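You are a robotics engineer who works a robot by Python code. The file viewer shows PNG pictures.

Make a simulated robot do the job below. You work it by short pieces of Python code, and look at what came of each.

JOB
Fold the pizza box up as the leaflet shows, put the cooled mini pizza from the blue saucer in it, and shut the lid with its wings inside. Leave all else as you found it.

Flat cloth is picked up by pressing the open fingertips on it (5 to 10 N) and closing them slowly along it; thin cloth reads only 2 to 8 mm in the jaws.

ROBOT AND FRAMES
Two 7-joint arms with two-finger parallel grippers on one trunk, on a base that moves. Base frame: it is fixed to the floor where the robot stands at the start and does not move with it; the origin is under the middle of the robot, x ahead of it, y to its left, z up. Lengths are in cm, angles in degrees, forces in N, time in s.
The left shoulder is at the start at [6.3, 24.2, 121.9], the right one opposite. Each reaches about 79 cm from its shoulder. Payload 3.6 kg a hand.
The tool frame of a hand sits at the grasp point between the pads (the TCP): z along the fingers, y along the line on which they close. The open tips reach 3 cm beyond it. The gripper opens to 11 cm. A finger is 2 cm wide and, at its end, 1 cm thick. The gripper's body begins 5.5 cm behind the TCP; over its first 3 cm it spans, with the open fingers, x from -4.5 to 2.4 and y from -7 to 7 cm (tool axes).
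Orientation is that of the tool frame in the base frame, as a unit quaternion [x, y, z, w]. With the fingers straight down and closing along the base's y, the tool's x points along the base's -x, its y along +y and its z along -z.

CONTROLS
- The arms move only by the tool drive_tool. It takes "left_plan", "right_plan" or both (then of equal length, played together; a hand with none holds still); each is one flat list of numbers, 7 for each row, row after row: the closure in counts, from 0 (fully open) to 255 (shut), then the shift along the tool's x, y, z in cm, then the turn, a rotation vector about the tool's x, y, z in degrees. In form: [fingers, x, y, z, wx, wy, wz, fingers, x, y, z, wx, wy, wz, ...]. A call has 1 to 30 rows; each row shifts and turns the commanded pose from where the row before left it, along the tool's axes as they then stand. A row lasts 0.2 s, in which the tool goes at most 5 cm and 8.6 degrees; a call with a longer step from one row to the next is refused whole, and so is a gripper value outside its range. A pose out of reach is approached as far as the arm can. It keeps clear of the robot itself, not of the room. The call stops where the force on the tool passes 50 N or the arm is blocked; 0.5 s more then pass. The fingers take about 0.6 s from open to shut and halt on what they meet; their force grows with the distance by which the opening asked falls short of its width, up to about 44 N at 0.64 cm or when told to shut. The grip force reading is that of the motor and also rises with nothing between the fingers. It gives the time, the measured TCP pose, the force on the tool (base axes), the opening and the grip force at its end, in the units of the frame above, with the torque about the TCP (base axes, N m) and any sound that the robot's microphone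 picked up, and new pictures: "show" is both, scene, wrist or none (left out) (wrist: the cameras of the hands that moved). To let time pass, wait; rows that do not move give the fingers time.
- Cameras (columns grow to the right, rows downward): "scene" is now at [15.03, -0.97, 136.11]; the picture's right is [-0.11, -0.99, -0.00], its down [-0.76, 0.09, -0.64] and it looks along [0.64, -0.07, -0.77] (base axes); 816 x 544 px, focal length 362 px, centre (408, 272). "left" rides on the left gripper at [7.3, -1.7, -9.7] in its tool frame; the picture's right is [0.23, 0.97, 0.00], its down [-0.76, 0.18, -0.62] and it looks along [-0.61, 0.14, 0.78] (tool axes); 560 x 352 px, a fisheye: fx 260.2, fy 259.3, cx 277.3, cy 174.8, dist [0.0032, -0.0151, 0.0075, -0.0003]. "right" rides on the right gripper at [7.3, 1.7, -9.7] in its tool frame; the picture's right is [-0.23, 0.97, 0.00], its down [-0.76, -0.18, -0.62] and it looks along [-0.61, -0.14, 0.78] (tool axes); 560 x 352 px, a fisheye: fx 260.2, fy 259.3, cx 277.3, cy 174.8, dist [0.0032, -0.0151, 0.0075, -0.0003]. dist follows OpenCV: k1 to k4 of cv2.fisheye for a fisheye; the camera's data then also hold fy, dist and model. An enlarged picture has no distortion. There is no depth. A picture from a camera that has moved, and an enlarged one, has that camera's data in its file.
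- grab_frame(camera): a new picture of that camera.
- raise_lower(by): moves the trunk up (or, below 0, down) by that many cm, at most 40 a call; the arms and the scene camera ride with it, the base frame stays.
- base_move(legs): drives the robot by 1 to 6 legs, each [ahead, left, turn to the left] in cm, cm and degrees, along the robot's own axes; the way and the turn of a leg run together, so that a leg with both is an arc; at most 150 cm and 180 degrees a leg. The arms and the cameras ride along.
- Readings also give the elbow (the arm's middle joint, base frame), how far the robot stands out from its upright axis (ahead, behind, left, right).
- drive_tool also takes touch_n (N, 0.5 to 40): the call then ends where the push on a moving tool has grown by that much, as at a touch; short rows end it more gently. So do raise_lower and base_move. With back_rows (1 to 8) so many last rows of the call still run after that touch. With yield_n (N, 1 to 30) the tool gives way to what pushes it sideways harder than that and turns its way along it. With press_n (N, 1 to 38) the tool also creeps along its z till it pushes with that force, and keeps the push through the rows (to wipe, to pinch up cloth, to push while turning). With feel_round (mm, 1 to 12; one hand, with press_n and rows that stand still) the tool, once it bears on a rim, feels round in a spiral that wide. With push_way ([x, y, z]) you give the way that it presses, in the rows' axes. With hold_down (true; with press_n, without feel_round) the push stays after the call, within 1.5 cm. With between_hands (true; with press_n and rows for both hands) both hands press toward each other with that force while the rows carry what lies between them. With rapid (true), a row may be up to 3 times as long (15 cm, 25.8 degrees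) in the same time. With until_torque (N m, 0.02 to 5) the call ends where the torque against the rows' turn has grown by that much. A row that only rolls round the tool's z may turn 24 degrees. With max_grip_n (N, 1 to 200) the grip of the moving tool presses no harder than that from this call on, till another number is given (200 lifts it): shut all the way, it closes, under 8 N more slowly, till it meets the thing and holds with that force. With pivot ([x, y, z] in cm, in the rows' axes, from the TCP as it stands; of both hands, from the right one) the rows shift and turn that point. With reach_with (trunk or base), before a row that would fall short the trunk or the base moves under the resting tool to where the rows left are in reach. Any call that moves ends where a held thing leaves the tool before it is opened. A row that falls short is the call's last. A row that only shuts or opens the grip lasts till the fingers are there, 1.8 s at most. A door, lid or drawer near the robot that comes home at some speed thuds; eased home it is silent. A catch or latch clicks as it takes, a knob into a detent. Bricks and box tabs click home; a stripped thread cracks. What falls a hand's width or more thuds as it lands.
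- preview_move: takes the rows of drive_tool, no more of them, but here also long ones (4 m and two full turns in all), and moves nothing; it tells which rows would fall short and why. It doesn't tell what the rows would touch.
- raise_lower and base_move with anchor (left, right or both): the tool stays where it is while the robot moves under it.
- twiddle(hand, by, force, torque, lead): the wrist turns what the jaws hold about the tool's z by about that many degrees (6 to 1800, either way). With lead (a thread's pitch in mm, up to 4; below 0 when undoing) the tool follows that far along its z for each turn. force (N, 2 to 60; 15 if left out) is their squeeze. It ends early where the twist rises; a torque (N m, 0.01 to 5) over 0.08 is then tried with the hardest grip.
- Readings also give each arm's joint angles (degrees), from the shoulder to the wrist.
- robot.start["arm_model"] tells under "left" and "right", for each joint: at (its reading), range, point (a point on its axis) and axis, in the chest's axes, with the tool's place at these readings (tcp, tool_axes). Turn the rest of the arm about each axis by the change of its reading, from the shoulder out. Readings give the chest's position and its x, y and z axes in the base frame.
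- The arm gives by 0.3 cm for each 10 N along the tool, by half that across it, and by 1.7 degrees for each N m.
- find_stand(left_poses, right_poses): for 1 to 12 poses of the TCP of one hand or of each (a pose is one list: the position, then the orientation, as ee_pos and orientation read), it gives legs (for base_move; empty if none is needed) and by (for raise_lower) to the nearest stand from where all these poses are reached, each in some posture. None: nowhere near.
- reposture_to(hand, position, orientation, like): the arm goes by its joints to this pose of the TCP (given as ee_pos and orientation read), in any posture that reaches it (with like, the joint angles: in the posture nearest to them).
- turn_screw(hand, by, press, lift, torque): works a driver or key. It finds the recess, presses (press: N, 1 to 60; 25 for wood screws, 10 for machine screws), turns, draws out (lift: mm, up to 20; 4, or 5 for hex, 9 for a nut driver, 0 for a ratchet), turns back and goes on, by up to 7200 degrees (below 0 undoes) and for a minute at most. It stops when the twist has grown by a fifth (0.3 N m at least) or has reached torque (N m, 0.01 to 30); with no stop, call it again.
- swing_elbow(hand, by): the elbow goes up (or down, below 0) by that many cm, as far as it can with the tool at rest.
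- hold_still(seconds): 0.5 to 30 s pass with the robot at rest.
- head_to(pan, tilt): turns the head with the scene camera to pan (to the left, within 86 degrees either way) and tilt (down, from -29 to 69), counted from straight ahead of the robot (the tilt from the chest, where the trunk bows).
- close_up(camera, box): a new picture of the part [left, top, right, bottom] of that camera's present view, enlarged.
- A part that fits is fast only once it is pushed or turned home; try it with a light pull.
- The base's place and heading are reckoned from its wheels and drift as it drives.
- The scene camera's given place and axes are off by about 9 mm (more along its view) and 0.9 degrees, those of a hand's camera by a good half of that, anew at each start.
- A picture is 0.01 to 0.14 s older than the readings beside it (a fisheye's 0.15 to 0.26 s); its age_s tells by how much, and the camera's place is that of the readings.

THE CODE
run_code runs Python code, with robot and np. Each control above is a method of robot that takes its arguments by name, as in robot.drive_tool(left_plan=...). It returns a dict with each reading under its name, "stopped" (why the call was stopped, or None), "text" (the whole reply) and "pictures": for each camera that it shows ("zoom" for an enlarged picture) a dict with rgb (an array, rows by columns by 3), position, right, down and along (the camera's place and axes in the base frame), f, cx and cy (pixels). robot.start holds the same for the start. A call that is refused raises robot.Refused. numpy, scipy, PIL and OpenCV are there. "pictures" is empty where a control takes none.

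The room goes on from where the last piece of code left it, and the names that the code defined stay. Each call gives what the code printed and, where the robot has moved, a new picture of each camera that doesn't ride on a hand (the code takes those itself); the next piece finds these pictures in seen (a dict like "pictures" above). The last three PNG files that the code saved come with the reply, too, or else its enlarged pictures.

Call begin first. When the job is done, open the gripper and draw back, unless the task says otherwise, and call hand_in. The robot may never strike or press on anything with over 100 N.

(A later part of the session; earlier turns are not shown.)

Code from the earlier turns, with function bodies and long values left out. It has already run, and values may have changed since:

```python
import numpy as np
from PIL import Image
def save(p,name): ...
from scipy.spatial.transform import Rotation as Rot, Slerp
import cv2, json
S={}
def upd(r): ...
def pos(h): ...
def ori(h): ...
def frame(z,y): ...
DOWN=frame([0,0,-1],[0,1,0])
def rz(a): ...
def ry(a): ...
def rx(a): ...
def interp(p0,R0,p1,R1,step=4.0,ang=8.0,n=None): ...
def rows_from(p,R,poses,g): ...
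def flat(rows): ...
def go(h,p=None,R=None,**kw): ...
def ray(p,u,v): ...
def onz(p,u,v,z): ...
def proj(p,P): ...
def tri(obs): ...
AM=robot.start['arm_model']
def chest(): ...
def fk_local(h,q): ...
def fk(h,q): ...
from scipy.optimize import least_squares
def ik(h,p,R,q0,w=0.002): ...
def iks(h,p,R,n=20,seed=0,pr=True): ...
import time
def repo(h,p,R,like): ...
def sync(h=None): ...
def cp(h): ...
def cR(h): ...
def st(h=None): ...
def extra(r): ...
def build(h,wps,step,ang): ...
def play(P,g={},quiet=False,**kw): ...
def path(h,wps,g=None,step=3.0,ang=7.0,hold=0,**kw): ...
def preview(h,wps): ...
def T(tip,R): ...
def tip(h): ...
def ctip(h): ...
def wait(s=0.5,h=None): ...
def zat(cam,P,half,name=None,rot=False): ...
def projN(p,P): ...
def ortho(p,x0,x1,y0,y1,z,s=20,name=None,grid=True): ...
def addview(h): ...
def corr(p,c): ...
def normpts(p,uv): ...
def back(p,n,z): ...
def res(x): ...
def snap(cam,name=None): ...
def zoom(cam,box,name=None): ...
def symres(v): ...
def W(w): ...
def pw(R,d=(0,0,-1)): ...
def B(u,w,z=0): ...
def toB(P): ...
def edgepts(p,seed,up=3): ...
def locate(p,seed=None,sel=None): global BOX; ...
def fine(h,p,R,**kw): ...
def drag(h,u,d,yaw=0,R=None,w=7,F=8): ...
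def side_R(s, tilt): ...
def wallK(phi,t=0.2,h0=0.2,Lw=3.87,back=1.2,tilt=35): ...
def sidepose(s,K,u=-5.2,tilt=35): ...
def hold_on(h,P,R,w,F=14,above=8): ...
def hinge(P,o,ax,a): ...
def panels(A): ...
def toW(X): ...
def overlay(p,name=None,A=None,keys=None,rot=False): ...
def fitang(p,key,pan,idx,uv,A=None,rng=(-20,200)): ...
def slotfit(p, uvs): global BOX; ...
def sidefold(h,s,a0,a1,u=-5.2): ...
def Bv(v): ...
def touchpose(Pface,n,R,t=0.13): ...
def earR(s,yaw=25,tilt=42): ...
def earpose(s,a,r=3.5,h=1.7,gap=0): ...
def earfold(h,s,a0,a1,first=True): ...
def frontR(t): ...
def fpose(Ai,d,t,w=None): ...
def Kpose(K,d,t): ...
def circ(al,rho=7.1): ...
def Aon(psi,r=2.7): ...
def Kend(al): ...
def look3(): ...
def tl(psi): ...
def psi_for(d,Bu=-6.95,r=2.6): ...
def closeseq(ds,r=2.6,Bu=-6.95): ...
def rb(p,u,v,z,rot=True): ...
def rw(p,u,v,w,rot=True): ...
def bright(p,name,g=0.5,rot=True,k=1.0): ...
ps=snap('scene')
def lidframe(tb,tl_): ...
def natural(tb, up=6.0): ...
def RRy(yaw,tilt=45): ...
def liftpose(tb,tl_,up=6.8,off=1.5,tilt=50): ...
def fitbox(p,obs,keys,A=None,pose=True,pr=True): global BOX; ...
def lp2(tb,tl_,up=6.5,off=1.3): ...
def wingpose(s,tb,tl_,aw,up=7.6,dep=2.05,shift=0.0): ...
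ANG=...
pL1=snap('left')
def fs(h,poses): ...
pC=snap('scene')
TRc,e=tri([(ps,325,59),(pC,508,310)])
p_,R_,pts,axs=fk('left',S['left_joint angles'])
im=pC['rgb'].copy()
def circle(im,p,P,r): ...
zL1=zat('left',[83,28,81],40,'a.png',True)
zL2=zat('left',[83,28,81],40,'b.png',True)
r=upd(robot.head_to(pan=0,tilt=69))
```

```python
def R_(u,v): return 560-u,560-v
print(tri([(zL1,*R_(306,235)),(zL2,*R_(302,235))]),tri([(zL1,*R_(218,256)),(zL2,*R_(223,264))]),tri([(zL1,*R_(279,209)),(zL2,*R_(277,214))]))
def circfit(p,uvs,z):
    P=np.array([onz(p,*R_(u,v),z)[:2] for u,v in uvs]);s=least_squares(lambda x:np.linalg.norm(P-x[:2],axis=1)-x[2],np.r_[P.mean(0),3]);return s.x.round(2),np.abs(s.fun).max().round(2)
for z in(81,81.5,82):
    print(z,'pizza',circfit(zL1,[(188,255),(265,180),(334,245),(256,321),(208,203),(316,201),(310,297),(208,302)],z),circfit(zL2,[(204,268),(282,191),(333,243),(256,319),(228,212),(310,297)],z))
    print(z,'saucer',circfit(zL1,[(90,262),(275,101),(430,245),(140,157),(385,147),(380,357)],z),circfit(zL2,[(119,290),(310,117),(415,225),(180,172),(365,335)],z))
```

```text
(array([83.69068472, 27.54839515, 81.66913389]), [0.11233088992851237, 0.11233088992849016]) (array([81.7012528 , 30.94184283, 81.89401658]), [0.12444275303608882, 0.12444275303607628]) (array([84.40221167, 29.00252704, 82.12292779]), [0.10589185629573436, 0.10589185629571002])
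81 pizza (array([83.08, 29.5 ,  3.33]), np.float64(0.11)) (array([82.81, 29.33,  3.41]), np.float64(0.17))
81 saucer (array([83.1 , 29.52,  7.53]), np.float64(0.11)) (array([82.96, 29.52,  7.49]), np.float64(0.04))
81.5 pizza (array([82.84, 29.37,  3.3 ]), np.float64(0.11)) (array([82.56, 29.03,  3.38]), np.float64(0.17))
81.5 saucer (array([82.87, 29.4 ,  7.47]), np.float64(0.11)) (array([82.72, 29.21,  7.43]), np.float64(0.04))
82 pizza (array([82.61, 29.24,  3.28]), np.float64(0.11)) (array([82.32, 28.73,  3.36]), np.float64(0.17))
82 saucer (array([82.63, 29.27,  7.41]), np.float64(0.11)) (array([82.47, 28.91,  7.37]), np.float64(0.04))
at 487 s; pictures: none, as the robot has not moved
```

```python
from scipy.optimize import minimize
LBL=np.array([53.6,36.9,80.3]);LBR=np.array([51.6,-4.9,80.3]);LTL=np.array([68.1,36.3,105.9]);LTR=np.array([66.2,-5.6,105.9])
e1=(LBR-LBL);L1=np.linalg.norm(e1);e1/=L1;e2=(LTL-LBL);e2-=e1*(e2@e1);L2=np.linalg.norm(e2);e2/=L2;e3=np.cross(e1,e2)
if e3[0]<0: e3=-e3
def d_leaf(P):
    d=P-LBL;a=d@e1;b=d@e2;c=d@e3
    return np.sqrt((a-np.clip(a,0,L1))**2+(b-np.clip(b,0,L2))**2+(c-np.clip(c,0,0.6))**2)
def d_walls(P):
    dl=(44.6-0.056*(P[:,0]-16))-P[:,1]; db=(96.6+0.055*(P[:,1]-40))-P[:,0]
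    ds=np.linalg.norm(np.c_[np.maximum(P[:,0]-18,0),np.maximum(37.3+0.056*(18-P[:,0])-P[:,1],0),np.maximum(np.abs(P[:,2]-103)-2,0)],axis=1)
    return np.minimum(np.minimum(dl,db),ds)
GP=np.array([[x,y,z,1.6] for x in(-0.9,0.9) for y in(-5.5,-2,2,5.5) for z in(-7,-9.5)]+[[-3,0,-8.5,1.9],[7.3,-1.7,-10.3,2.6],[4,-1,-13,1.3]])
def spheres(p,R,pts,h='left'):
    out=[np.r_[pts[1]+(pts[3]-pts[1])*t,6.0] for t in(0,.33,.66)]+[np.r_[pts[3],5.6],np.r_[pts[4],4.3]]+[np.r_[pts[4]+(pts[5]-pts[4])*t,3.4] for t in np.linspace(0.1,0.9,9)]+[np.r_[pts[5],4.3],np.r_[pts[6],4.2]]
    g=GP.copy()
    if h=='right': g[:,1]*=-1
    return np.r_[np.array(out),np.c_[p+g[:,:3]@R.T,g[:,3]]]
def clear(sp): return d_leaf(sp[:,:3])-sp[:,3], d_walls(sp[:,:3])-sp[:,3]
def chest_model(bx,by,hd,cz):
    pit=np.interp(cz,[89,100,110,120.5,122.08,126.25,150,165],[22,17,12.2,7.5,6.83,5.08,0.35,0]);off=37*np.sin(np.radians(pit))
    C=(rz(hd)*ry(pit)).as_matrix();return np.array([bx+off*np.cos(np.radians(hd)),by+off*np.sin(np.radians(hd)),cz]),C
def fkb(h,q,b):
    c,C=chest_model(*b);p,R,pts,axs=fk_local(h,q);return c+C@p,C@R,c+pts@C.T
PZ=np.array([82.8,29.3,81.0])
lo,hi=np.array(AM['left']['range']).T
def search(xmax,ymax,seed,n=6):
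    rng=np.random.default_rng(seed);best=[]
    for i in range(n):
        x0=np.r_[np.array([100,30,-110,40,120,-90,0])+rng.normal(0,20,7)*[1,1,1,.5,1,1,4],xmax,ymax,-55+rng.normal(0,10),115+rng.normal(0,5),0]
        def eq(x):
            p,R,pts=fkb('left',x[:7],x[7:11]);return np.r_[p+3*R[:,2]-PZ,R[2,1]*30]
        def iq(x):
            p,R,pts=fkb('left',x[:7],x[7:11]);a,b=clear(spheres(p,R,pts));return np.r_[a-x[11],b-x[11],(-R[2,2]-0.8)*30]
        sc=np.r_[[10]*7,1,1,5,2,1]
        bd=[(l+8,h_-8) for l,h_ in zip(lo,hi)]+[(-20,xmax),(-30,ymax),(-110,20),(95,150),(-20,20)];bd[3]=(18,136)
        s=minimize(lambda y:-y[11],x0/sc,method='SLSQP',bounds=[(a/k,b/k) for(a,b),k in zip(bd,sc)],constraints=[{'type':'eq','fun':lambda y:eq(y*sc)},{'type':'ineq','fun':lambda y:iq(y*sc)}],options={'maxiter':60})
        x=s.x*sc
        if np.abs(eq(x)).max()<0.1 and iq(x).min()>-0.1: best.append(x)
    best.sort(key=lambda x:-x[11])
    for x in best[:3]:
        p,R,pts=fkb('left',x[:7],x[7:11]);print(xmax,ymax,'clr',x[11].round(1),'q',x[:7].round(),'base',x[7:11].round(1),'z',R[:,2].round(2),'x',R[:,0].round(2),'sh',pts[1].round(),'el',pts[3].round())
    return best
t=time.time();b1=search(4,12,0,4);b2=search(8,14,1,4);print(time.time()-t)
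```

```text
4 12 clr 4.1 q [-40. 104. -31.  55. 156. -54. -65.] base [  4.   12.  -66.2 118.1] z [ 0.03  0.3  -0.95] x [0.08 0.95 0.3 ] sh [ 29.  15. 118.] el [ 60.  21. 120.]
4 12 clr 3.7 q [  69.   89. -139.   43.  156.  -55.  108.] base [  4.   12.  -73.  122.9] z [ 0.03  0.26 -0.97] x [-0.11 -0.96 -0.26] sh [ 29.  13. 123.] el [ 59.  21. 120.]
4 12 clr -1.1 q [ 87.  35. -95.  19. 144. -57. 141.] base [ -1.6  11.3 -19.5 112.6] z [ 0.44 -0.41 -0.8 ] x [ 0.59 -0.54  0.6 ] sh [ 15.  31. 112.] el [ 45.  37. 106.]
8 14 clr 6.2 q [  44.   91. -127.   55.  156.  -41.  -67.] base [  8.   14.  -79.4 126.3] z [ 0.03  0.31 -0.95] x [0.08 0.95 0.32] sh [ 33.  13. 126.] el [ 63.  19. 124.]
8 14 clr -0.0 q [  48.   90.  -61.   48.  136. -119. -164.] base [  8.   14.  -62.9 110.3] z [-0.33  0.32 -0.89] x [ 0.64 -0.62 -0.46] sh [ 34.  16. 110.] el [ 63.  28. 109.]
8 14 clr -0.6 q [  76.   51.  -28.   31.  121. -137.  112.] base [  8.   14.  -34.7 108.5] z [-0.26 -0.34 -0.9 ] x [-0.54 -0.72  0.43] sh [ 30.  28. 108.] el [ 60.  36. 101.]
8.48984169960022
at 487 s; pictures: none, as the robot has not moved
```

```python
print('legs',onz(ps,243,413,0),onz(ps,449,429,0),onz(ps,456,429,0))
print('left leg foot',onz(pC,341,478,0),onz(pC,347,476,0))
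pr=snap('right');
go('left',[45,-5,136],DOWN,quiet=True)
go('right',[33,-45,130],ry(20)*rz(0)*DOWN,g=0,hold=2)
pr=snap('right','a.png')
r=upd(robot.head_to(pan=40,tilt=55)); pD=snap('scene','b.png')
print(S['stands out'],S['robot x, y, heading'])
```

```text
legs [37.46628741 38.06828563  0.        ] [ 32.78429888 -34.44042585   0.        ] [ 32.80472227 -36.87017575   0.        ]
left leg foot [35.8998851  38.79073536  0.        ] [37.88507197 37.01388981  0.        ]
right p [ 32.9  -45.03 130.09] tip [ 31.88 -45.02 127.27] z [-0.34  0.   -0.94] y [0. 1. 0.] err [-0.1  -0.03  0.09] F [-0.1, 0.5, -0.1] w 10.97 gf 0.1 J [83, 53, -101, 106, 131, -105, 86]
[52.2, 29.7, 44.3, 54.2] [-1.96, -19.14, -0.1]
at 492 s; pictures: scene, a.png, b.png
```

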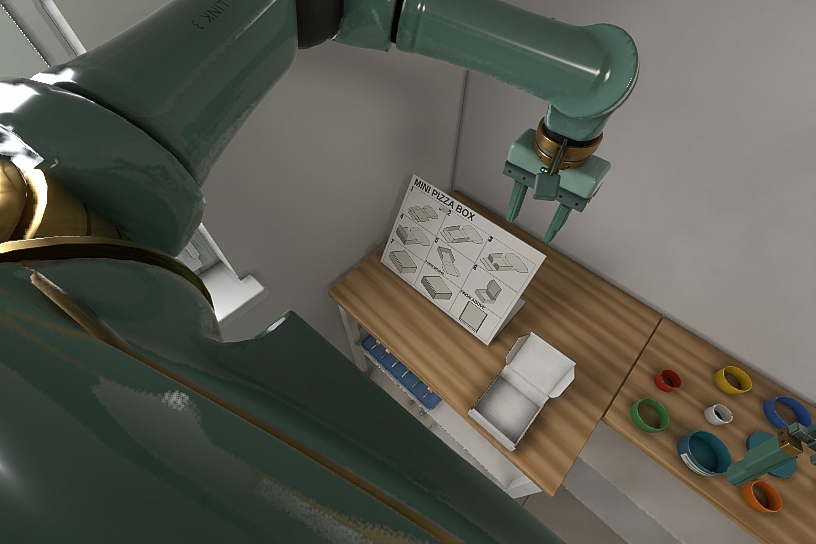

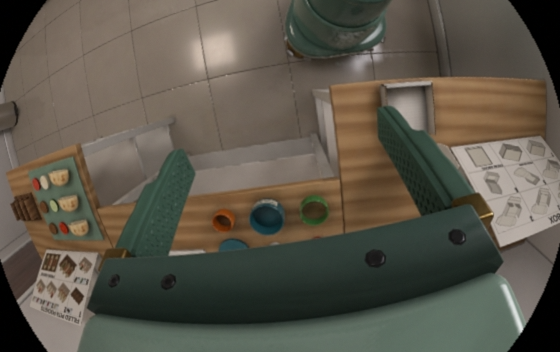

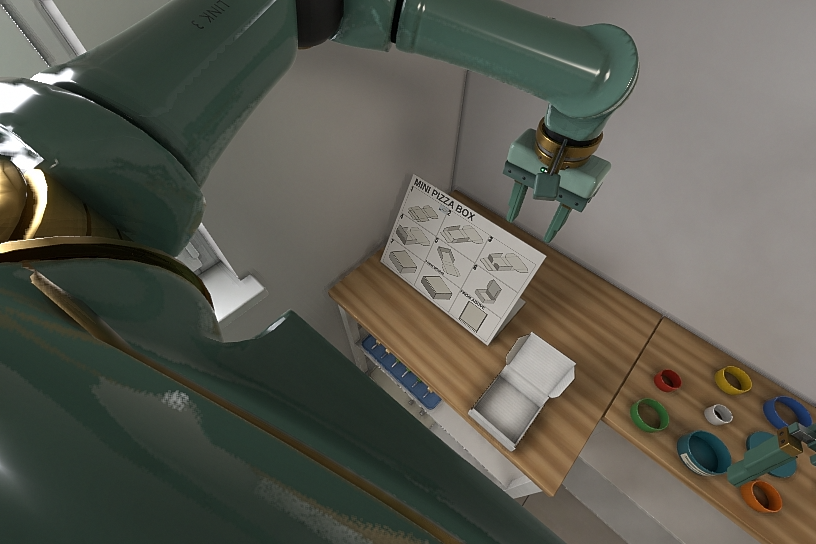

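```python
go('right',[30,-45,126],ry(35)*DOWN,hold=2)
zb=zat('right',[5,-19,10],95,'a.png')
o=ortho(zb,-30,50,-60,50,7.5,8,'b.png')
o=ortho(zb,-30,50,-60,50,20,8,'c.png')
print(zb['position'])
```

```text
right p [ 29.86 -44.93 126.04] tip [ 28.14 -44.92 123.58] z [-0.57  0.   -0.82] y [-0.  1.  0.] err [-0.14  0.07  0.04] F [0.9, -0.5, -1.1] w 10.97 gf 0.1 J [78, 48, -106, 97, 141, -109, 82]
[ 29.052191   -43.75054944 137.84125963]
at 493 s; pictures: scene, a.png, b.png, c.png
```

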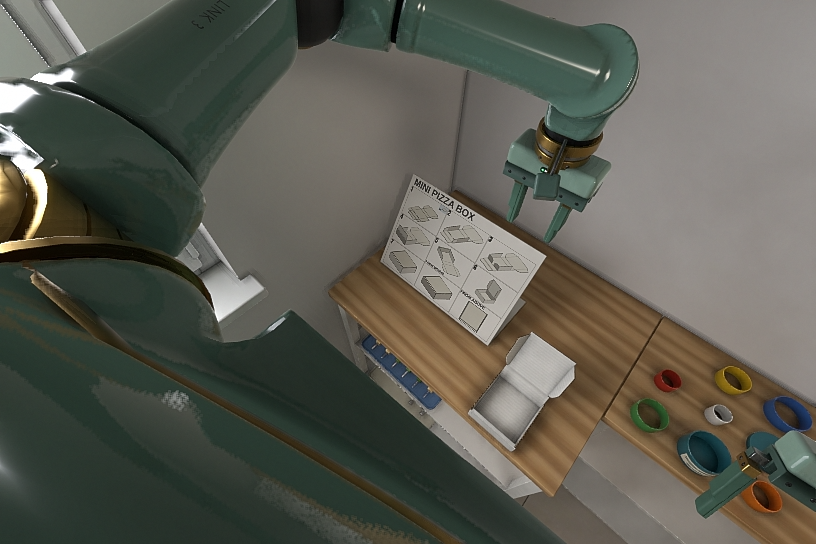

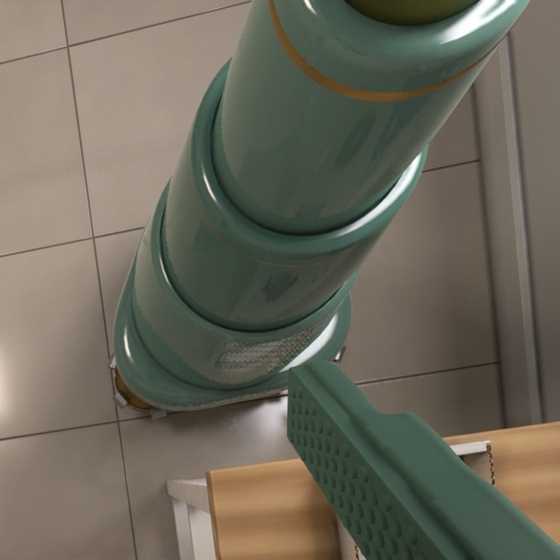

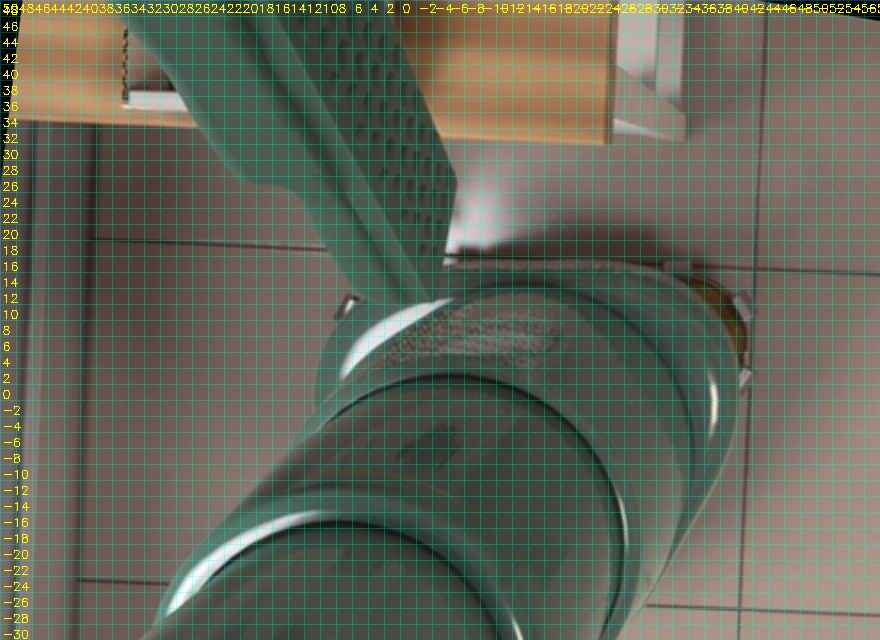

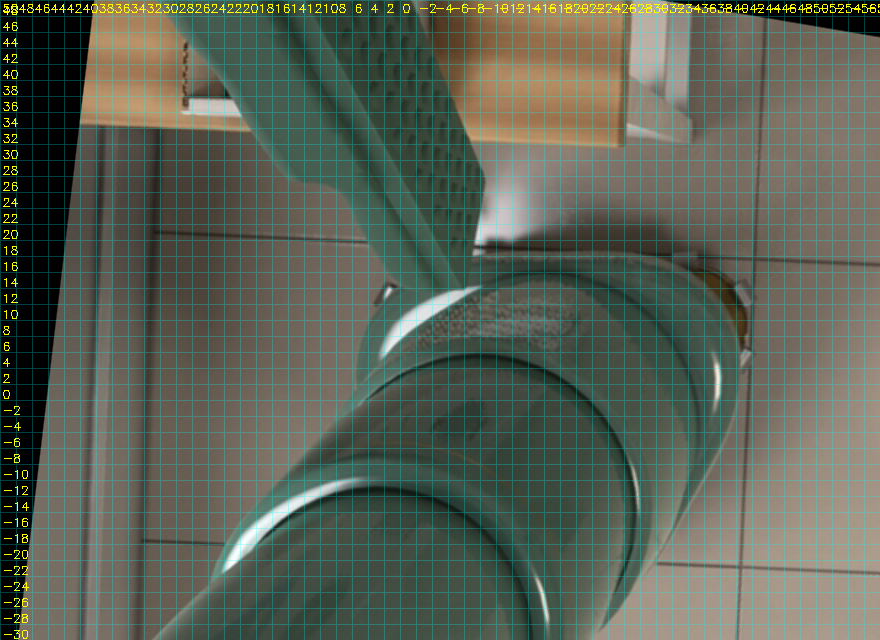

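```python
def opt(x0,xmax,ymax,target=PZ,fixbase=False,Rfix=None,m=10):
    def eq(x):
        p,R,pts=fkb('left',x[:7],x[7:11])
        if Rfix is None: return np.r_[p+3*R[:,2]-target,R[2,1]*30]
        return np.r_[p+3*R[:,2]-target,Rot.from_matrix(R@Rfix.as_matrix().T).as_rotvec()*30]
    def iq(x):
        p,R,pts=fkb('left',x[:7],x[7:11]);a,b=clear(spheres(p,R,pts));return np.r_[a-x[11],b-x[11],(-R[2,2]-0.9)*30]
    sc=np.r_[[10]*7,1,1,5,2,1]
    bd=[(l+m,h_-m) for l,h_ in zip(lo,hi)]+[(-20,xmax),(-30,ymax),(-110,20),(95,150),(-20,20)];bd[3]=(18,136)
    if fixbase: bd[7:11]=[(v-1e-6,v+1e-6) for v in x0[7:11]]
    s=minimize(lambda y:-y[11],x0/sc,method='SLSQP',bounds=[(a/k,b/k) for(a,b),k in zip(bd,sc)],constraints=[{'type':'eq','fun':lambda y:eq(y*sc)},{'type':'ineq','fun':lambda y:iq(y*sc)}],options={'maxiter':150})
    x=s.x*sc;p,R,pts=fkb('left',x[:7],x[7:11]);print('clr',x[11].round(1),'eq',np.abs(eq(x)).max().round(2),'q',x[:7].round(),'base',x[7:11].round(1),'z',R[:,2].round(2),'x',R[:,0].round(2),'sh',pts[1].round(),'el',pts[3].round())
    return x
xa=opt(np.r_[69,89,-139,43,150,-55,108,4,12,-66,120,0.],4.5,13)
xb=opt(np.r_[60,70,-130,50,150,-55,108,4,12,-55,118,0.],4.5,13)
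xc=opt(np.r_[-40,104,-31,55,150,-55,108,4,12,-66,118,0.],4.5,13)
xd=opt(np.r_[60,80,-130,50,-60,55,-100,4,12,-66,118,0.],4.5,13)
xe=opt(np.r_[-30,104,-40,50,-60,55,-100,4,12,-66,118,0.],4.5,13)
```

```text
clr 4.1 eq 0.0 q [  68.   89. -137.   45.  154.  -55.  112.] base [  4.5  13.  -73.7 123.2] z [ 0.02  0.26 -0.97] x [-0.07 -0.96 -0.26] sh [ 29.  14. 123.] el [ 60.  22. 120.]
clr 4.1 eq 0.0 q [  67.   89. -137.   45.  154.  -55.  113.] base [  4.5  13.  -73.8 123.2] z [ 0.02  0.26 -0.97] x [-0.07 -0.96 -0.26] sh [ 29.  14. 123.] el [ 60.  22. 120.]
clr 4.4 eq 0.0 q [-41. 104. -29.  56. 154. -54. 119.] base [  4.5  13.  -66.9 118.8] z [ 0.02  0.3  -0.95] x [-0.05 -0.95 -0.3 ] sh [ 30.  16. 119.] el [ 60.  22. 121.]
clr 4.9 eq 0.0 q [ -52.  110.  -37.   54.  -14.   52. -112.] base [  4.5  13.  -65.9 118.2] z [ 0.    0.16 -0.99] x [-0.01 -0.99 -0.16] sh [ 30.  16. 118.] el [ 61.  20. 120.]
clr 4.9 eq 0.0 q [ -52.  110.  -37.   54.  -14.   52. -112.] base [  4.5  13.  -65.9 118.2] z [ 0.    0.16 -0.99] x [-0.01 -0.99 -0.16] sh [ 30.  16. 118.] el [ 61.  20. 120.]
at 493 s; pictures: none, as the robot has not moved
```

```python
go('right',[30,-45,136],DOWN,quiet=True)
go('left',[38,-5,143],DOWN,quiet=True)
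r=upd(robot.head_to(pan=60,tilt=55))
r=upd(robot.base_move(legs=[[0,0,-70]])); extra(r); print(S['robot x, y, heading'],S['stands out'])
def base_to(x,y,hd=None):
    bx,by,h0=S['robot x, y, heading'];d=rz(-h0).apply([x-bx,y-by,0])
    legs=[[float(d[0]),float(d[1]),0]]
    if hd is not None: legs.append([0,0,float(hd-h0)])
    r=upd(robot.base_move(legs=legs)); extra(r); sync(); print(S['robot x, y, heading'],S['stands out']); return r
r=base_to(0,7)
st()
```

```text
[-2.24, -18.53, -71.2] [45.2, 32.8, 46.8, 57.6]
[0.19, 7.07, -70.8] [45.4, 30.3, 46.7, 57.8]
left p [ 26.23 -26.41 142.98] tip [ 26.23 -26.4  139.98] z [-0.  0. -1.] y [0.94 0.33 0.  ] err [0. 0. 0.] F [0.1, -0.9, 0.6] w 5.04 gf 0.0 J [109, 35, -107, 110, 131, -95, 100]
right p [-14.26 -32.13 135.99] tip [-14.25 -32.14 132.99] z [ 0. -0. -1.] y [0.94 0.33 0.  ] err [0. 0. 0.] F [0.3, 0.4, -0.3] w 10.97 gf 0.0 J [90, 65, -98, 131, 115, -101, 98]
at 503 s; pictures: scene
```

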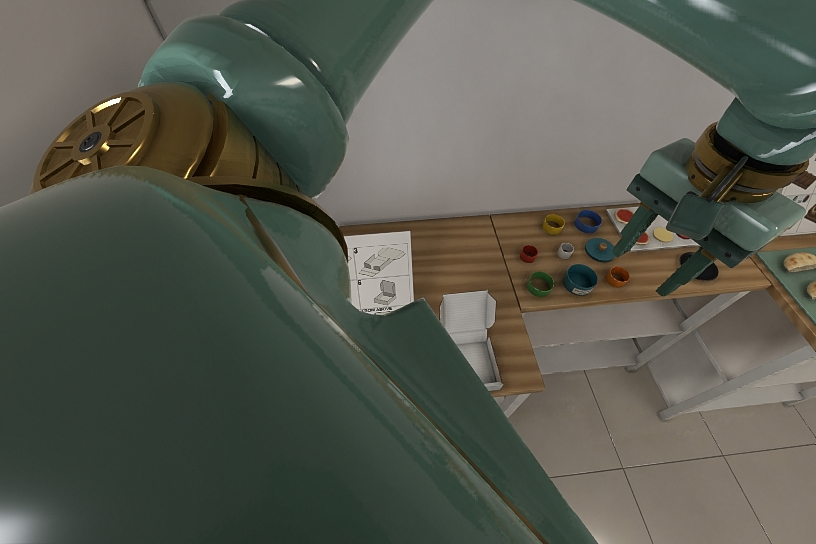

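```python
z=zoom('scene',[400,205,600,405],'a.png')
pE=snap('scene')
print('old',onz(pC,619,354,80),onz(ps,507,332,80))
go('left',[22,25,150],rz(-40)*DOWN,g=0,hold=2) if False else None
```

```text
old [ 91.57320433 -38.47979315  80.        ] [ 31.23481303 -35.58395795  80.        ]
at 503 s; pictures: a.png
```

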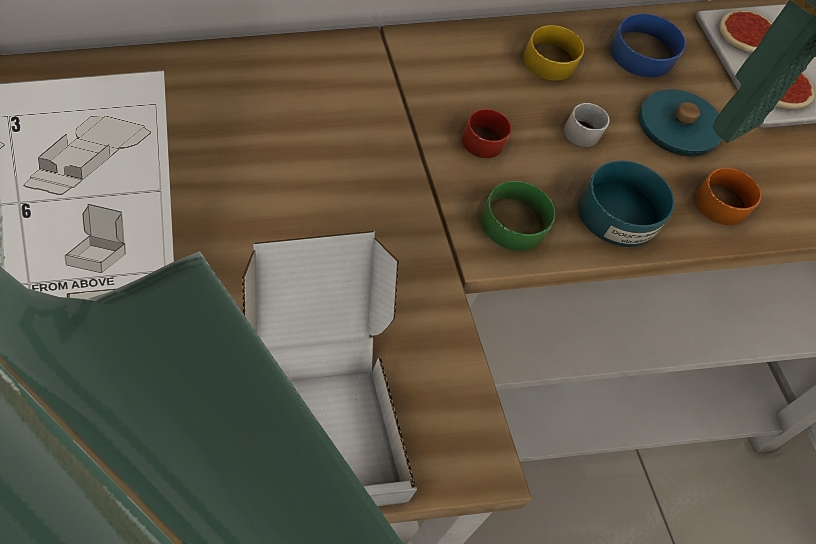

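```python
print('seam back',onz(z,380,27,80),'front corner',onz(z,531,498,80),'leaf TR',onz(z,164,71,105.9),LTR)
Pn=panels(ANG)
for k,i,uv in(('lid',3,(373,232)),('lid',2,(254,243)),('f',3,(416,488))):
    Wp=toW(Pn[k][i:i+1])[0];print(k,Wp.round(2),onz(z,*uv,Wp[2]).round(2))
r=base_to(3.8,12)
```

```text
seam back [ 91.37056494 -41.26220843  80.        ] front corner [ 30.29154546 -36.64980451  80.        ] leaf TR [ 66.19550446  -7.77240985 105.9       ] [ 66.2  -5.6 105.9]
lid [ 53.11 -23.99  94.27] [ 53.14 -25.54  94.27]
lid [ 53.51 -12.6   94.27] [ 53.89 -14.21  94.27]
f [ 32.07 -23.8   84.13] [ 31.99 -24.93  84.13]
[3.5, 11.93, -70.9] [45.2, 32.4, 46.7, 57.7]
at 505 s; pictures: scene
```

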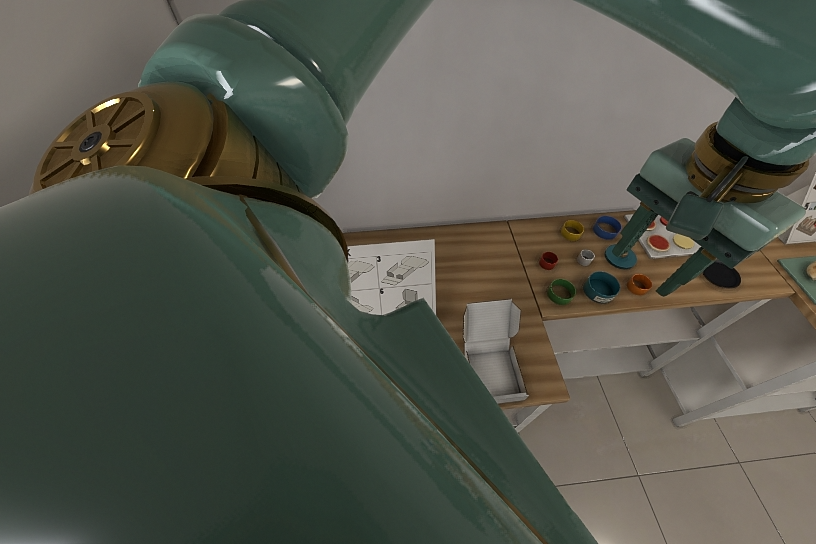

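```python
r=upd(robot.raise_lower(by=-36)); extra(r); sync(); print(S['chest position'],S['stands out']); st()
r=upd(robot.head_to(pan=75,tilt=35)); pF=snap('scene')
```

```text
[4.85, 8.15, 123.18] [45.0, 32.4, 47.7, 58.3]
left p [ 29.77 -20.9  106.99] tip [ 29.77 -20.9  103.99] z [-0.  0. -1.] y [ 0.94  0.33 -0.  ] err [0. 0. 0.] F [0.5, 0.1, 0.5] w 5.04 gf 0.0 J [120, 37, -112, 119, 130, -89, 103]
right p [-10.55 -26.89 100.24] tip [-10.54 -26.91  97.24] z [ 0.   -0.01 -1.  ] y [0.94 0.33 0.  ] err [0. 0. 0.] F [-0.2, 0.1, -0.3] w 10.97 gf 0.0 J [86, 69, -88, 140, 116, -106, 104]
at 511 s; pictures: scene
```

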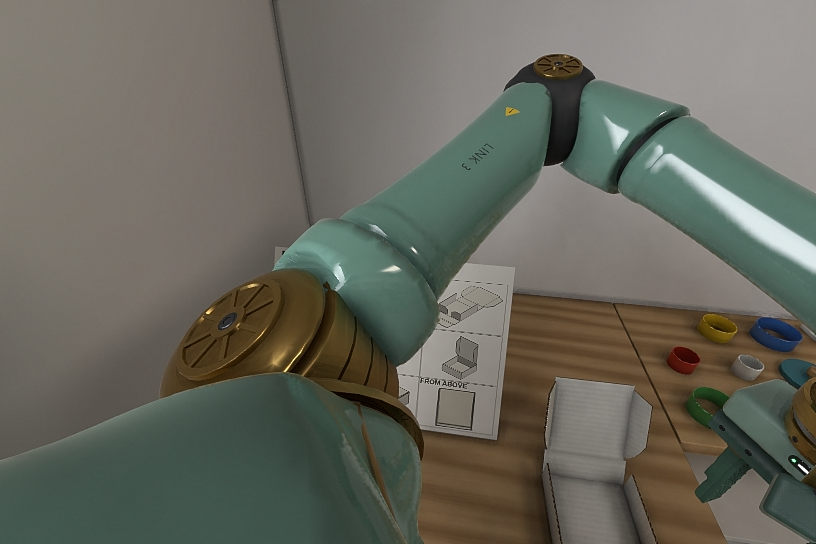

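```python
old=np.array([LTR,LTL,LBR]);new=np.array([onz(pF,515,267,105.9),onz(pF,275,247,105.9),onz(pF,498,439,80.3)]);print(old.round(1),new.round(1))
DRIFT=dict(a=-1.6,c=np.array([-7,-20,0.]),t=np.zeros(3))
def to_map(P): return rz(-DRIFT['a']).apply(P-DRIFT['c']-DRIFT['t'])+DRIFT['c']
def from_map(P): return rz(DRIFT['a']).apply(np.array(P)-DRIFT['c'])+DRIFT['c']+DRIFT['t']
print(from_map(old).round(1),from_map(PZ))
def clr(q=None,h='left',pr=True):
    q=S[h+'_joint angles'] if q is None else q
    p,R,pts,_=fk(h,q);sp=spheres(p,R,pts,h);m=sp.copy();m[:,:3]=to_map(sp[:,:3]);a,b=clear(m)
    tipd=d_leaf(to_map(np.array([p+R@[0,y,z] for y in(-5.5,0,5.5) for z in(3,-2)])))-1.2
    if pr: print('  clr leaf',a.min().round(1),'(sphere',a.argmin(),') tips',tipd.min().round(1),'wall',b.min().round(1),'q',np.round(q).astype(int).tolist(),'elbow',pts[3].round(1))
    return a.min(),b.min()
def best_q(P,R,q0,m=8,wq=0.02):
    def eq(q):
        p,Rm,_,_=fk('left',q);return np.r_[p-P,Rot.from_matrix(Rm@R.as_matrix().T).as_rotvec()*30]
    def iq(x):
        p,Rm,pts,_=fk('left',x[:7]*10);sp=spheres(p,Rm,pts);sp[:,:3]=to_map(sp[:,:3]);a,b=clear(sp);return np.r_[a,b]-x[7]
    s=minimize(lambda x:-x[7]+wq*np.sum((x[:7]-q0/10)**2),np.r_[q0/10,0],method='SLSQP',bounds=[((l+m)/10,(h_-m)/10) for l,h_ in zip(lo,hi)]+[(-20,9)],constraints=[{'type':'eq','fun':lambda x:eq(x[:7]*10)},{'type':'ineq','fun':iq}],options={'maxiter':100})
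    return s.x[:7]*10,np.abs(eq(s.x[:7]*10)).max()
PZc=from_map(PZ)
RG=rz(-1.6)*rx(16)*rz(90)*DOWN;print(RG.as_matrix().round(2))
q=np.array([68,89,-137,45,154,-55,112.])
for dz in(0,3,6,10,15,20,25,30,34):
    q,e=best_q(T(PZc+[0,0,dz],RG)[0],RG,q);print(dz,round(e,2),end='');clr(q)
```

```text
[[ 66.2  -5.6 105.9]
 [ 68.1  36.3 105.9]
 [ 51.6  -4.9  80.3]] [[ 67.   -7.8 105.9]
 [ 69.4  34.4 105.9]
 [ 51.4  -7.   80.3]]
[[ 66.6  -7.6 105.9]
 [ 69.6  34.2 105.9]
 [ 52.   -6.5  80.3]] [84.14152512 26.77341551 81.        ]
[[-0.03 -1.    0.01]
 [-0.96  0.03  0.28]
 [-0.28  0.   -0.96]]
0 0.0  clr leaf 1.8 (sphere 7 ) tips 16.5 wall 5.9 q [50, 78, -115, 26, 156, -68, 117] elbow [ 58.4  19.2 115.6]
3 0.0  clr leaf 4.5 (sphere 8 ) tips 15.0 wall 5.9 q [70, 85, -126, 37, 146, -68, 122] elbow [ 58.7  21.1 119.3]
6 0.0  clr leaf 6.3 (sphere 8 ) tips 13.5 wall 5.9 q [76, 91, -118, 43, 133, -75, 129] elbow [ 58.2  23.5 121.1]
10 0.0  clr leaf 7.8 (sphere 23 ) tips 11.5 wall 5.9 q [79, 97, -107, 49, 124, -85, 136] elbow [ 57.4  25.9 122.5]
15 0.0  clr leaf 7.5 (sphere 22 ) tips 9.1 wall 5.9 q [80, 101, -95, 53, 120, -97, 141] elbow [ 56.6  27.7 123.6]
20 0.0  clr leaf 8.7 (sphere 30 ) tips 7.9 wall 5.9 q [81, 104, -84, 55, 119, -110, 146] elbow [ 56.2  28.6 124.5]
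25 0.0  clr leaf 11.8 (sphere 30 ) tips 7.8 wall 5.9 q [80, 104, -72, 54, 119, -123, 151] elbow [ 56.2  28.6 125.1]
30 0.0  clr leaf 15.8 (sphere 30 ) tips 9.3 wall 5.9 q [78, 102, -57, 51, 120, -139, 157] elbow [ 56.6  27.6 125.7]
34 0.0  clr leaf 17.8 (sphere 3 ) tips 11.8 wall 5.9 q [71, 98, -37, 46, 121, -154, 164] elbow [ 57.3  25.9 126.2]
at 511 s; pictures: none, as the robot has not moved
```

```python
print(to_map(np.array([3.5,11.93,0])),S['chest axes'],chest_model(3.5,11.93,-70.9,123.18))
starts=[[68,89,-137,45,154,-55,112],[-41,104,-29,56,154,-54,119],[-52,110,-37,54,-14,52,-112],[40,80,-130,54,-14,52,-112],[0,95,-80,54,-14,52,-112],[10,90,-80,54,154,-54,115]]
sol=[opt(np.r_[s_,4,12,-70,120,0.],4.5,14,m=7) for s_ in starts]
```

```text
[ 2.60436828 12.21072818  0.        ] [[0.3285, -0.938, -0.1109], [0.9438, 0.3305, 0.0001], [0.0366, -0.1046, 0.9938]] (array([  4.84291893,   8.05188152, 123.18      ]), array([[ 3.25198737e-01,  9.44948912e-01,  3.62951062e-02],
       [-9.39117921e-01,  3.27217899e-01, -1.04814013e-01],
       [-1.10920296e-01,  6.93889390e-18,  9.93829305e-01]]))
clr 4.2 eq 0.0 q [  69.   89. -140.   44.  157.  -55.  112.] base [  4.5  14.  -74.1 123.4] z [ 0.01  0.24 -0.97] x [-0.06 -0.97 -0.24] sh [ 29.  15. 123.] el [ 60.  22. 120.]
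clr 4.6 eq 0.0 q [-42. 104. -29.  55. 157. -54. 119.] base [  4.5  14.  -67.4 118.8] z [ 0.01  0.28 -0.96] x [-0.03 -0.96 -0.28] sh [ 30.  17. 119.] el [ 60.  22. 121.]
clr 5.0 eq 0.0 q [ -52.  110.  -37.   54.  -14.   52. -110.] base [  4.5  14.  -66.5 118.3] z [-0.    0.15 -0.99] x [ 0.01 -0.99 -0.15] sh [ 30.  17. 118.] el [ 61.  20. 121.]
clr 5.0 eq 0.0 q [ -52.  110.  -37.   54.  -14.   52. -110.] base [  4.5  14.  -66.5 118.3] z [-0.    0.15 -0.99] x [ 0.01 -0.99 -0.15] sh [ 30.  17. 118.] el [ 61.  20. 121.]
clr 5.0 eq 0.0 q [ -52.  110.  -37.   54.  -14.   52. -110.] base [  4.5  14.  -66.5 118.3] z [-0.    0.15 -0.99] x [ 0.01 -0.99 -0.15] sh [ 30.  17. 118.] el [ 61.  20. 121.]
clr 4.6 eq 0.0 q [-42. 104. -29.  55. 157. -54. 119.] base [  4.5  14.  -67.3 118.8] z [ 0.01  0.28 -0.96] x [-0.03 -0.96 -0.28] sh [ 30.  17. 119.] el [ 60.  22. 121.]
at 511 s; pictures: none, as the robot has not moved
```

```python
go('left',[40,-15,116],cR('left'),quiet=True); clr()
Rr=rx(8)*ry(-10)*rz(75)*DOWN
wp=[([5,-27,98],rz(0)*DOWN),([16,-24,90],Rr)]
for P,R in wp:
    q,e=ik('right',P,R,np.array(S['right_joint angles']));print(q.round(),round(e,2))
preview('right',wp)
```

```text
clr leaf 24.7 (sphere 3 ) tips 21.5 wall 22.6 q [137, 58, -114, 123, 148, -108, 95] elbow [ 57.    8.5 134.2]
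[  80.   36.  -84.  122.  115. -115.   53.] 0.0
[ 67.  20. -83. 104.  98. -98. -34.] 0.0
every row is in reach
at 512 s; pictures: scene
```

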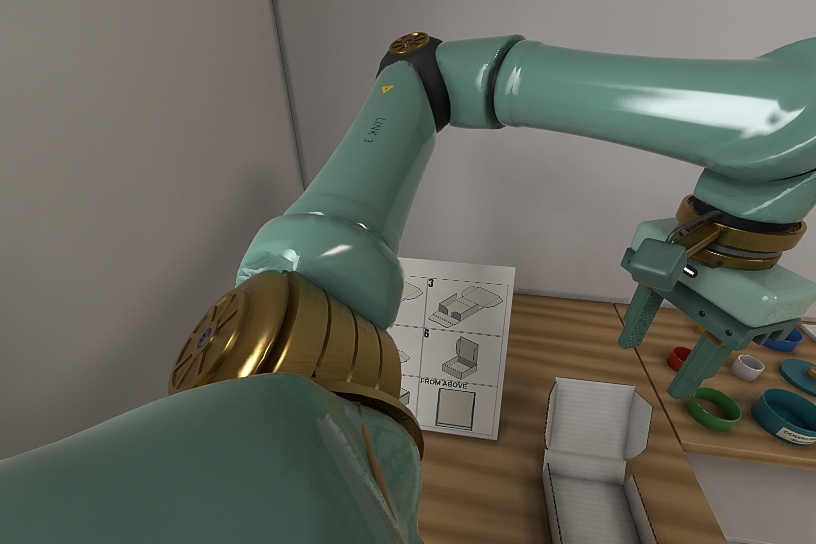

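```python
path('right',wp,hold=2)
pr=snap('right'); Image.fromarray(np.ascontiguousarray(pr['rgb'][::-1,::-1])).save('a.png')
zb=zat('right',[30,10,10],70,'b.png',True)
o=ortho(zb,10,50,-35,50,7.5,11,'c.png'); print(zb['position'])
```

```text
right p [ 15.81 -24.03  89.78] tip [ 16.34 -23.61  86.86] z [ 0.18  0.14 -0.97] y [-0.95  0.28 -0.13] err [-0.19 -0.03 -0.22] F [-0.8, -0.7, -0.1] w 10.97 gf 0.0 J [60, 19, -75, 104, 98, -107, -33]
[ 11.17350698 -31.91891578  97.20796497]
at 517 s; pictures: scene, a.png, b.png, c.png
```

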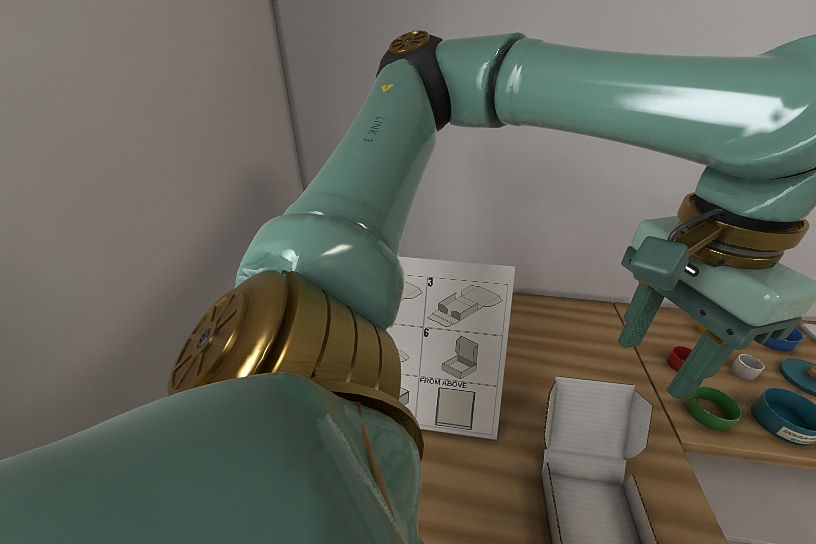

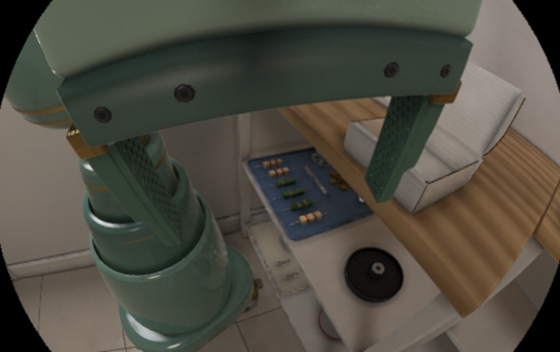

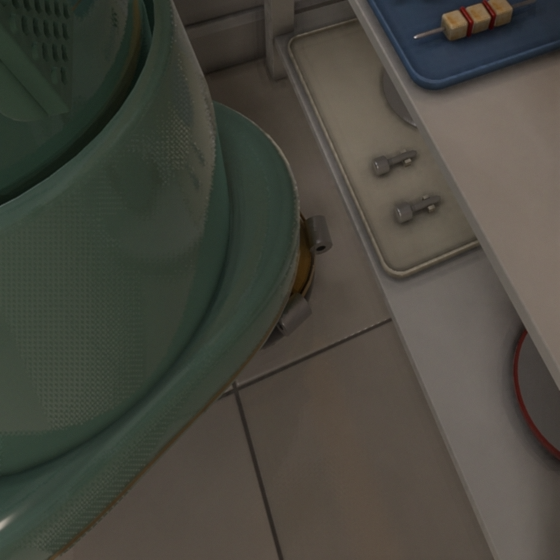

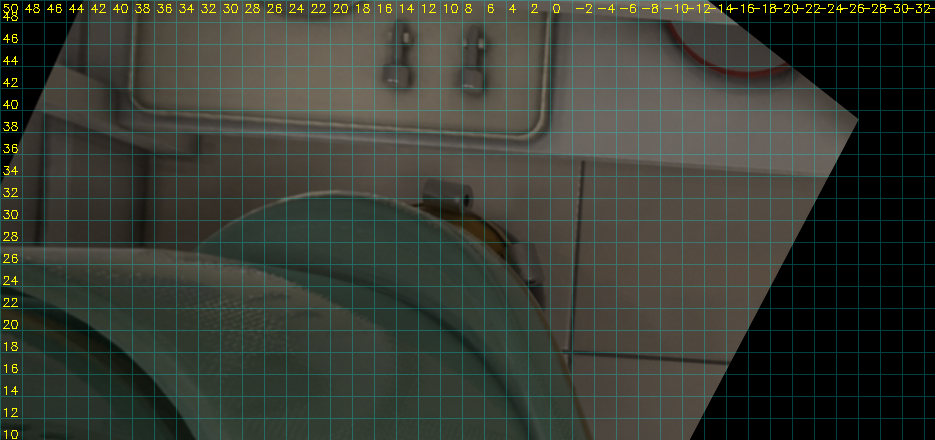

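```python
path('right',[wp[0],([-10,-27,102],rz(-70)*DOWN)],quiet=True)
sol=[opt(np.r_[s_,3.5,12,-70,120,0.],3.6,13.7,m=7) for s_ in starts[:3]]
sol+= [opt(np.r_[s_,3.6,13.7,-69.3,119,0.],3.6,13.7,m=7,fixbase=True) for s_ in starts[:3]]
```

```text
clr 3.6 eq 0.0 q [  71.   88. -140.   42.  157.  -56.  108.] base [  3.6  13.7 -73.5 122.8] z [ 0.03  0.24 -0.97] x [-0.12 -0.96 -0.24] sh [ 29.  15. 123.] el [ 59.  22. 119.]
clr 4.0 eq 0.0 q [-42. 104. -27.  54. 157. -55. 115.] base [  3.6  13.7 -66.7 118.1] z [ 0.03  0.28 -0.96] x [-0.08 -0.95 -0.29] sh [ 29.  16. 118.] el [ 59.  22. 120.]
clr 4.4 eq 0.0 q [ -52.  111.  -37.   53.  -14.   53. -116.] base [  3.6  13.7 -65.9 117.5] z [ 0.01  0.16 -0.99] x [-0.09 -0.98 -0.16] sh [ 29.  17. 117.] el [ 60.  20. 120.]
clr 3.9 eq 0.0 q [-40. 101. -31.  52. 157. -54. 114.] base [  3.6  13.7 -69.3 119. ] z [ 0.03  0.29 -0.96] x [-0.09 -0.95 -0.29] sh [ 29.  16. 119.] el [ 59.  22. 120.]
clr 3.9 eq 0.0 q [-40. 101. -31.  52. 157. -54. 114.] base [  3.6  13.7 -69.3 119. ] z [ 0.03  0.29 -0.96] x [-0.09 -0.95 -0.29] sh [ 29.  16. 119.] el [ 59.  22. 120.]
clr 4.4 eq 0.0 q [ -54.  106.  -36.   50.  -14.   52. -117.] base [  3.6  13.7 -69.3 119. ] z [ 0.02  0.17 -0.98] x [-0.11 -0.98 -0.17] sh [ 29.  16. 119.] el [ 60.  20. 120.]
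at 522 s; pictures: scene
```

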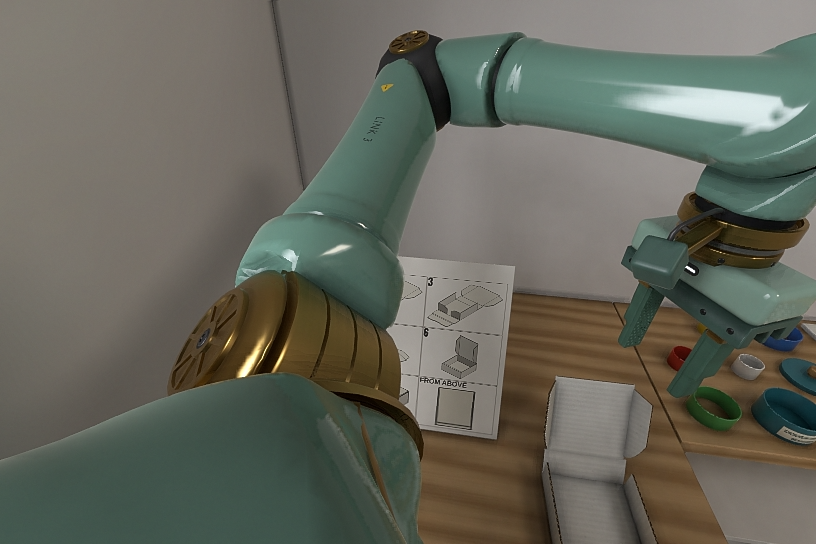

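```python
r=base_to(4.5,13.4,-74.5); st('left')
RG=rz(-4)*rx(14)*rz(90)*DOWN
R0=cR('left');y0=np.degrees(np.arctan2(*R0.as_matrix()[[1,0],1]))-90;print(y0)
wp=[([52,-8,118],rz(y0+40)*DOWN),([66,6,118],rz(y0+95)*DOWN),([76,18,117],rx(8)*rz(y0+135)*DOWN),([82,24.5,115],RG)]
q=np.array(S['left_joint angles'])
for P,R in wp:
    q,e=ik('left',P,R,q);print(round(e,2),end='');clr(q)
preview('left',wp)
```

```text
[4.35, 13.54, -74.4] [43.1, 32.6, 56.3, 57.9]
left p [ 39.2  -15.84 115.84] tip [ 39.2  -15.84 112.84] z [-0. -0. -1.] y [ 0.96  0.27 -0.  ] err [0. 0. 0.] F [-0.7, 0.4, -0.5] w 5.04 gf 0.0 J [137, 58, -114, 123, 148, -108, 95]
-74.47337318172711
0.0  clr leaf 17.0 (sphere 3 ) tips 13.6 wall 16.8 q [152, 83, -120, 121, 162, -139, 132] elbow [ 60.3  17.9 127. ]
0.0  clr leaf 17.1 (sphere 3 ) tips 7.9 wall 4.8 q [94, 110, -62, 108, 164, -153, 160] elbow [ 56.3  30.3 124.5]
0.0  clr leaf 16.8 (sphere 30 ) tips 7.7 wall 2.8 q [87, 115, -62, 85, 152, -155, 169] elbow [ 54.8  32.4 125.8]
0.0  clr leaf 15.8 (sphere 30 ) tips 8.4 wall 4.6 q [92, 111, -66, 66, 132, -150, 172] elbow [ 56.2  30.5 124.7]
left hand would fall short: row 2, 3, 4 (row 2: joint 1, 5 at its end (1 is at the shoulder); short by 17.4 cm and 48.0 degrees; another posture of the arm reaches the last pose; with reach_with the robot looks for a place from which the rows are in reach)
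at 523 s; pictures: scene
```

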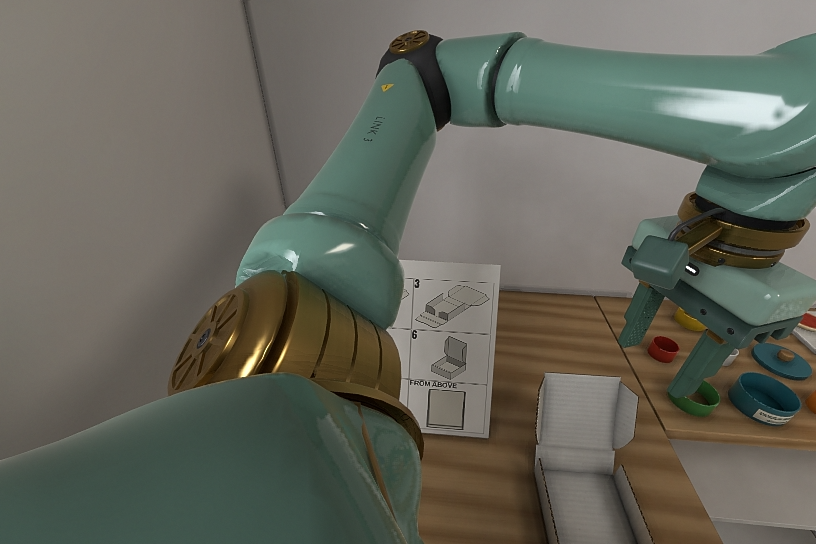

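```python
r=upd(robot.raise_lower(by=32)); extra(r); sync(); print(S['chest position']); st('left')
wp=[([52,-10,132],rz(y0+40)*DOWN),([68,4,124],rz(y0+95)*DOWN),([78,17,120],rx(8)*rz(y0+135)*DOWN),([83,25,118],RG)]
q=np.array(S['left_joint angles'])
for P,R in wp:
    q,e=ik('left',P,R,q);print(round(e,2),end='');clr(q)
preview('left',wp)
```

```text
[4.49, 13.39, 154.82]
left p [ 39.21 -15.86 147.76] tip [ 39.21 -15.86 144.76] z [-0. -0. -1.] y [ 0.96  0.27 -0.  ] err [0. 0. 0.] F [-0.6, 0.2, 0.8] w 5.04 gf 0.1 J [127, 54, -112, 114, 147, -108, 90]
0.0  clr leaf 33.2 (sphere 22 ) tips 24.6 wall 17.5 q [113, 77, -124, 116, 118, -93, 105] elbow [ 59.6  17.3 157. ]
0.0  clr leaf 23.5 (sphere 20 ) tips 13.9 wall 5.6 q [108, 101, -126, 98, 109, -86, 119] elbow [ 57.4  29.4 152. ]
0.0  clr leaf 20.1 (sphere 30 ) tips 11.2 wall 5.2 q [106, 102, -134, 71, 113, -81, 129] elbow [ 57.2  29.8 151.7]
0.0  clr leaf 18.9 (sphere 30 ) tips 11.2 wall 7.1 q [90, 89, -147, 47, 138, -66, 128] elbow [ 58.9  24.6 152.4]
every row is in reach
at 528 s; pictures: scene
```

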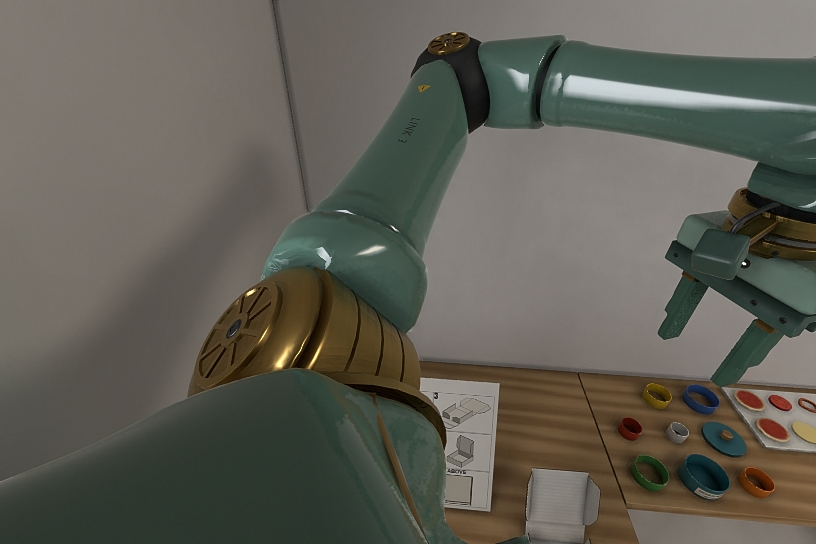

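```python
def safe_path(h,wps,n=4,lim=2.5,g=None,step=2.0,ang=5,pr=True):
    poses=build(h,wps,step,ang)
    for i in range(0,len(poses),n):
        r=play({h:poses[i:i+n]},{h:g},quiet=True)
        a,b=clr(pr=pr)
        if r['stopped'] or 'out of reach' in r['text'] or min(a,b)<lim: print('HALT');st(h);return False
    st(h);return True
wp=[([57,-20,131],rz(y0+45)*DOWN),([72,-5,124],rz(y0+90)*DOWN),([80,12,120],rx(8)*rz(y0+130)*DOWN),([83,24,118],RG)]
ok=safe_path('left',wp,n=5,g=0,step=2.5,ang=6)
pL=snap('left'); Image.fromarray(np.ascontiguousarray(pL['rgb'][::-1,::-1])).save('a.png')
```

```text
clr leaf 41.8 (sphere 22 ) tips 33.1 wall 18.9 q [116, 61, -117, 105, 132, -100, 94] elbow [ 57.7   9.4 161.4]
  clr leaf 32.1 (sphere 22 ) tips 23.2 wall 19.0 q [104, 60, -119, 87, 124, -88, 95] elbow [ 57.9   7.9 157.7]
  clr leaf 26.5 (sphere 22 ) tips 16.9 wall 19.0 q [101, 74, -121, 86, 119, -83, 104] elbow [ 59.5  15.3 155.5]
  clr leaf 23.4 (sphere 30 ) tips 14.1 wall 14.6 q [97, 83, -121, 77, 118, -79, 110] elbow [ 59.6  20.2 154. ]
  clr leaf 21.5 (sphere 30 ) tips 12.7 wall 10.9 q [91, 90, -122, 69, 120, -77, 120] elbow [ 59.1  23.9 153.3]
  clr leaf 19.9 (sphere 30 ) tips 11.8 wall 7.9 q [83, 91, -126, 57, 126, -71, 127] elbow [ 59.   25.2 153. ]
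  clr leaf 18.9 (sphere 30 ) tips 11.2 wall 7.0 q [76, 89, -131, 48, 136, -66, 131] elbow [ 59.1  24.6 152.4]
left p [ 82.85  23.95 117.99] tip [ 82.91  24.68 115.08] z [ 0.02  0.24 -0.97] y [-1.    0.07 -0.  ] err [-0.15 -0.05 -0.01] F [0.5, -0.5, 1.0] w 10.98 gf 0.1 J [76, 89, -131, 48, 136, -66, 131]
at 538 s; pictures: scene, a.png
```

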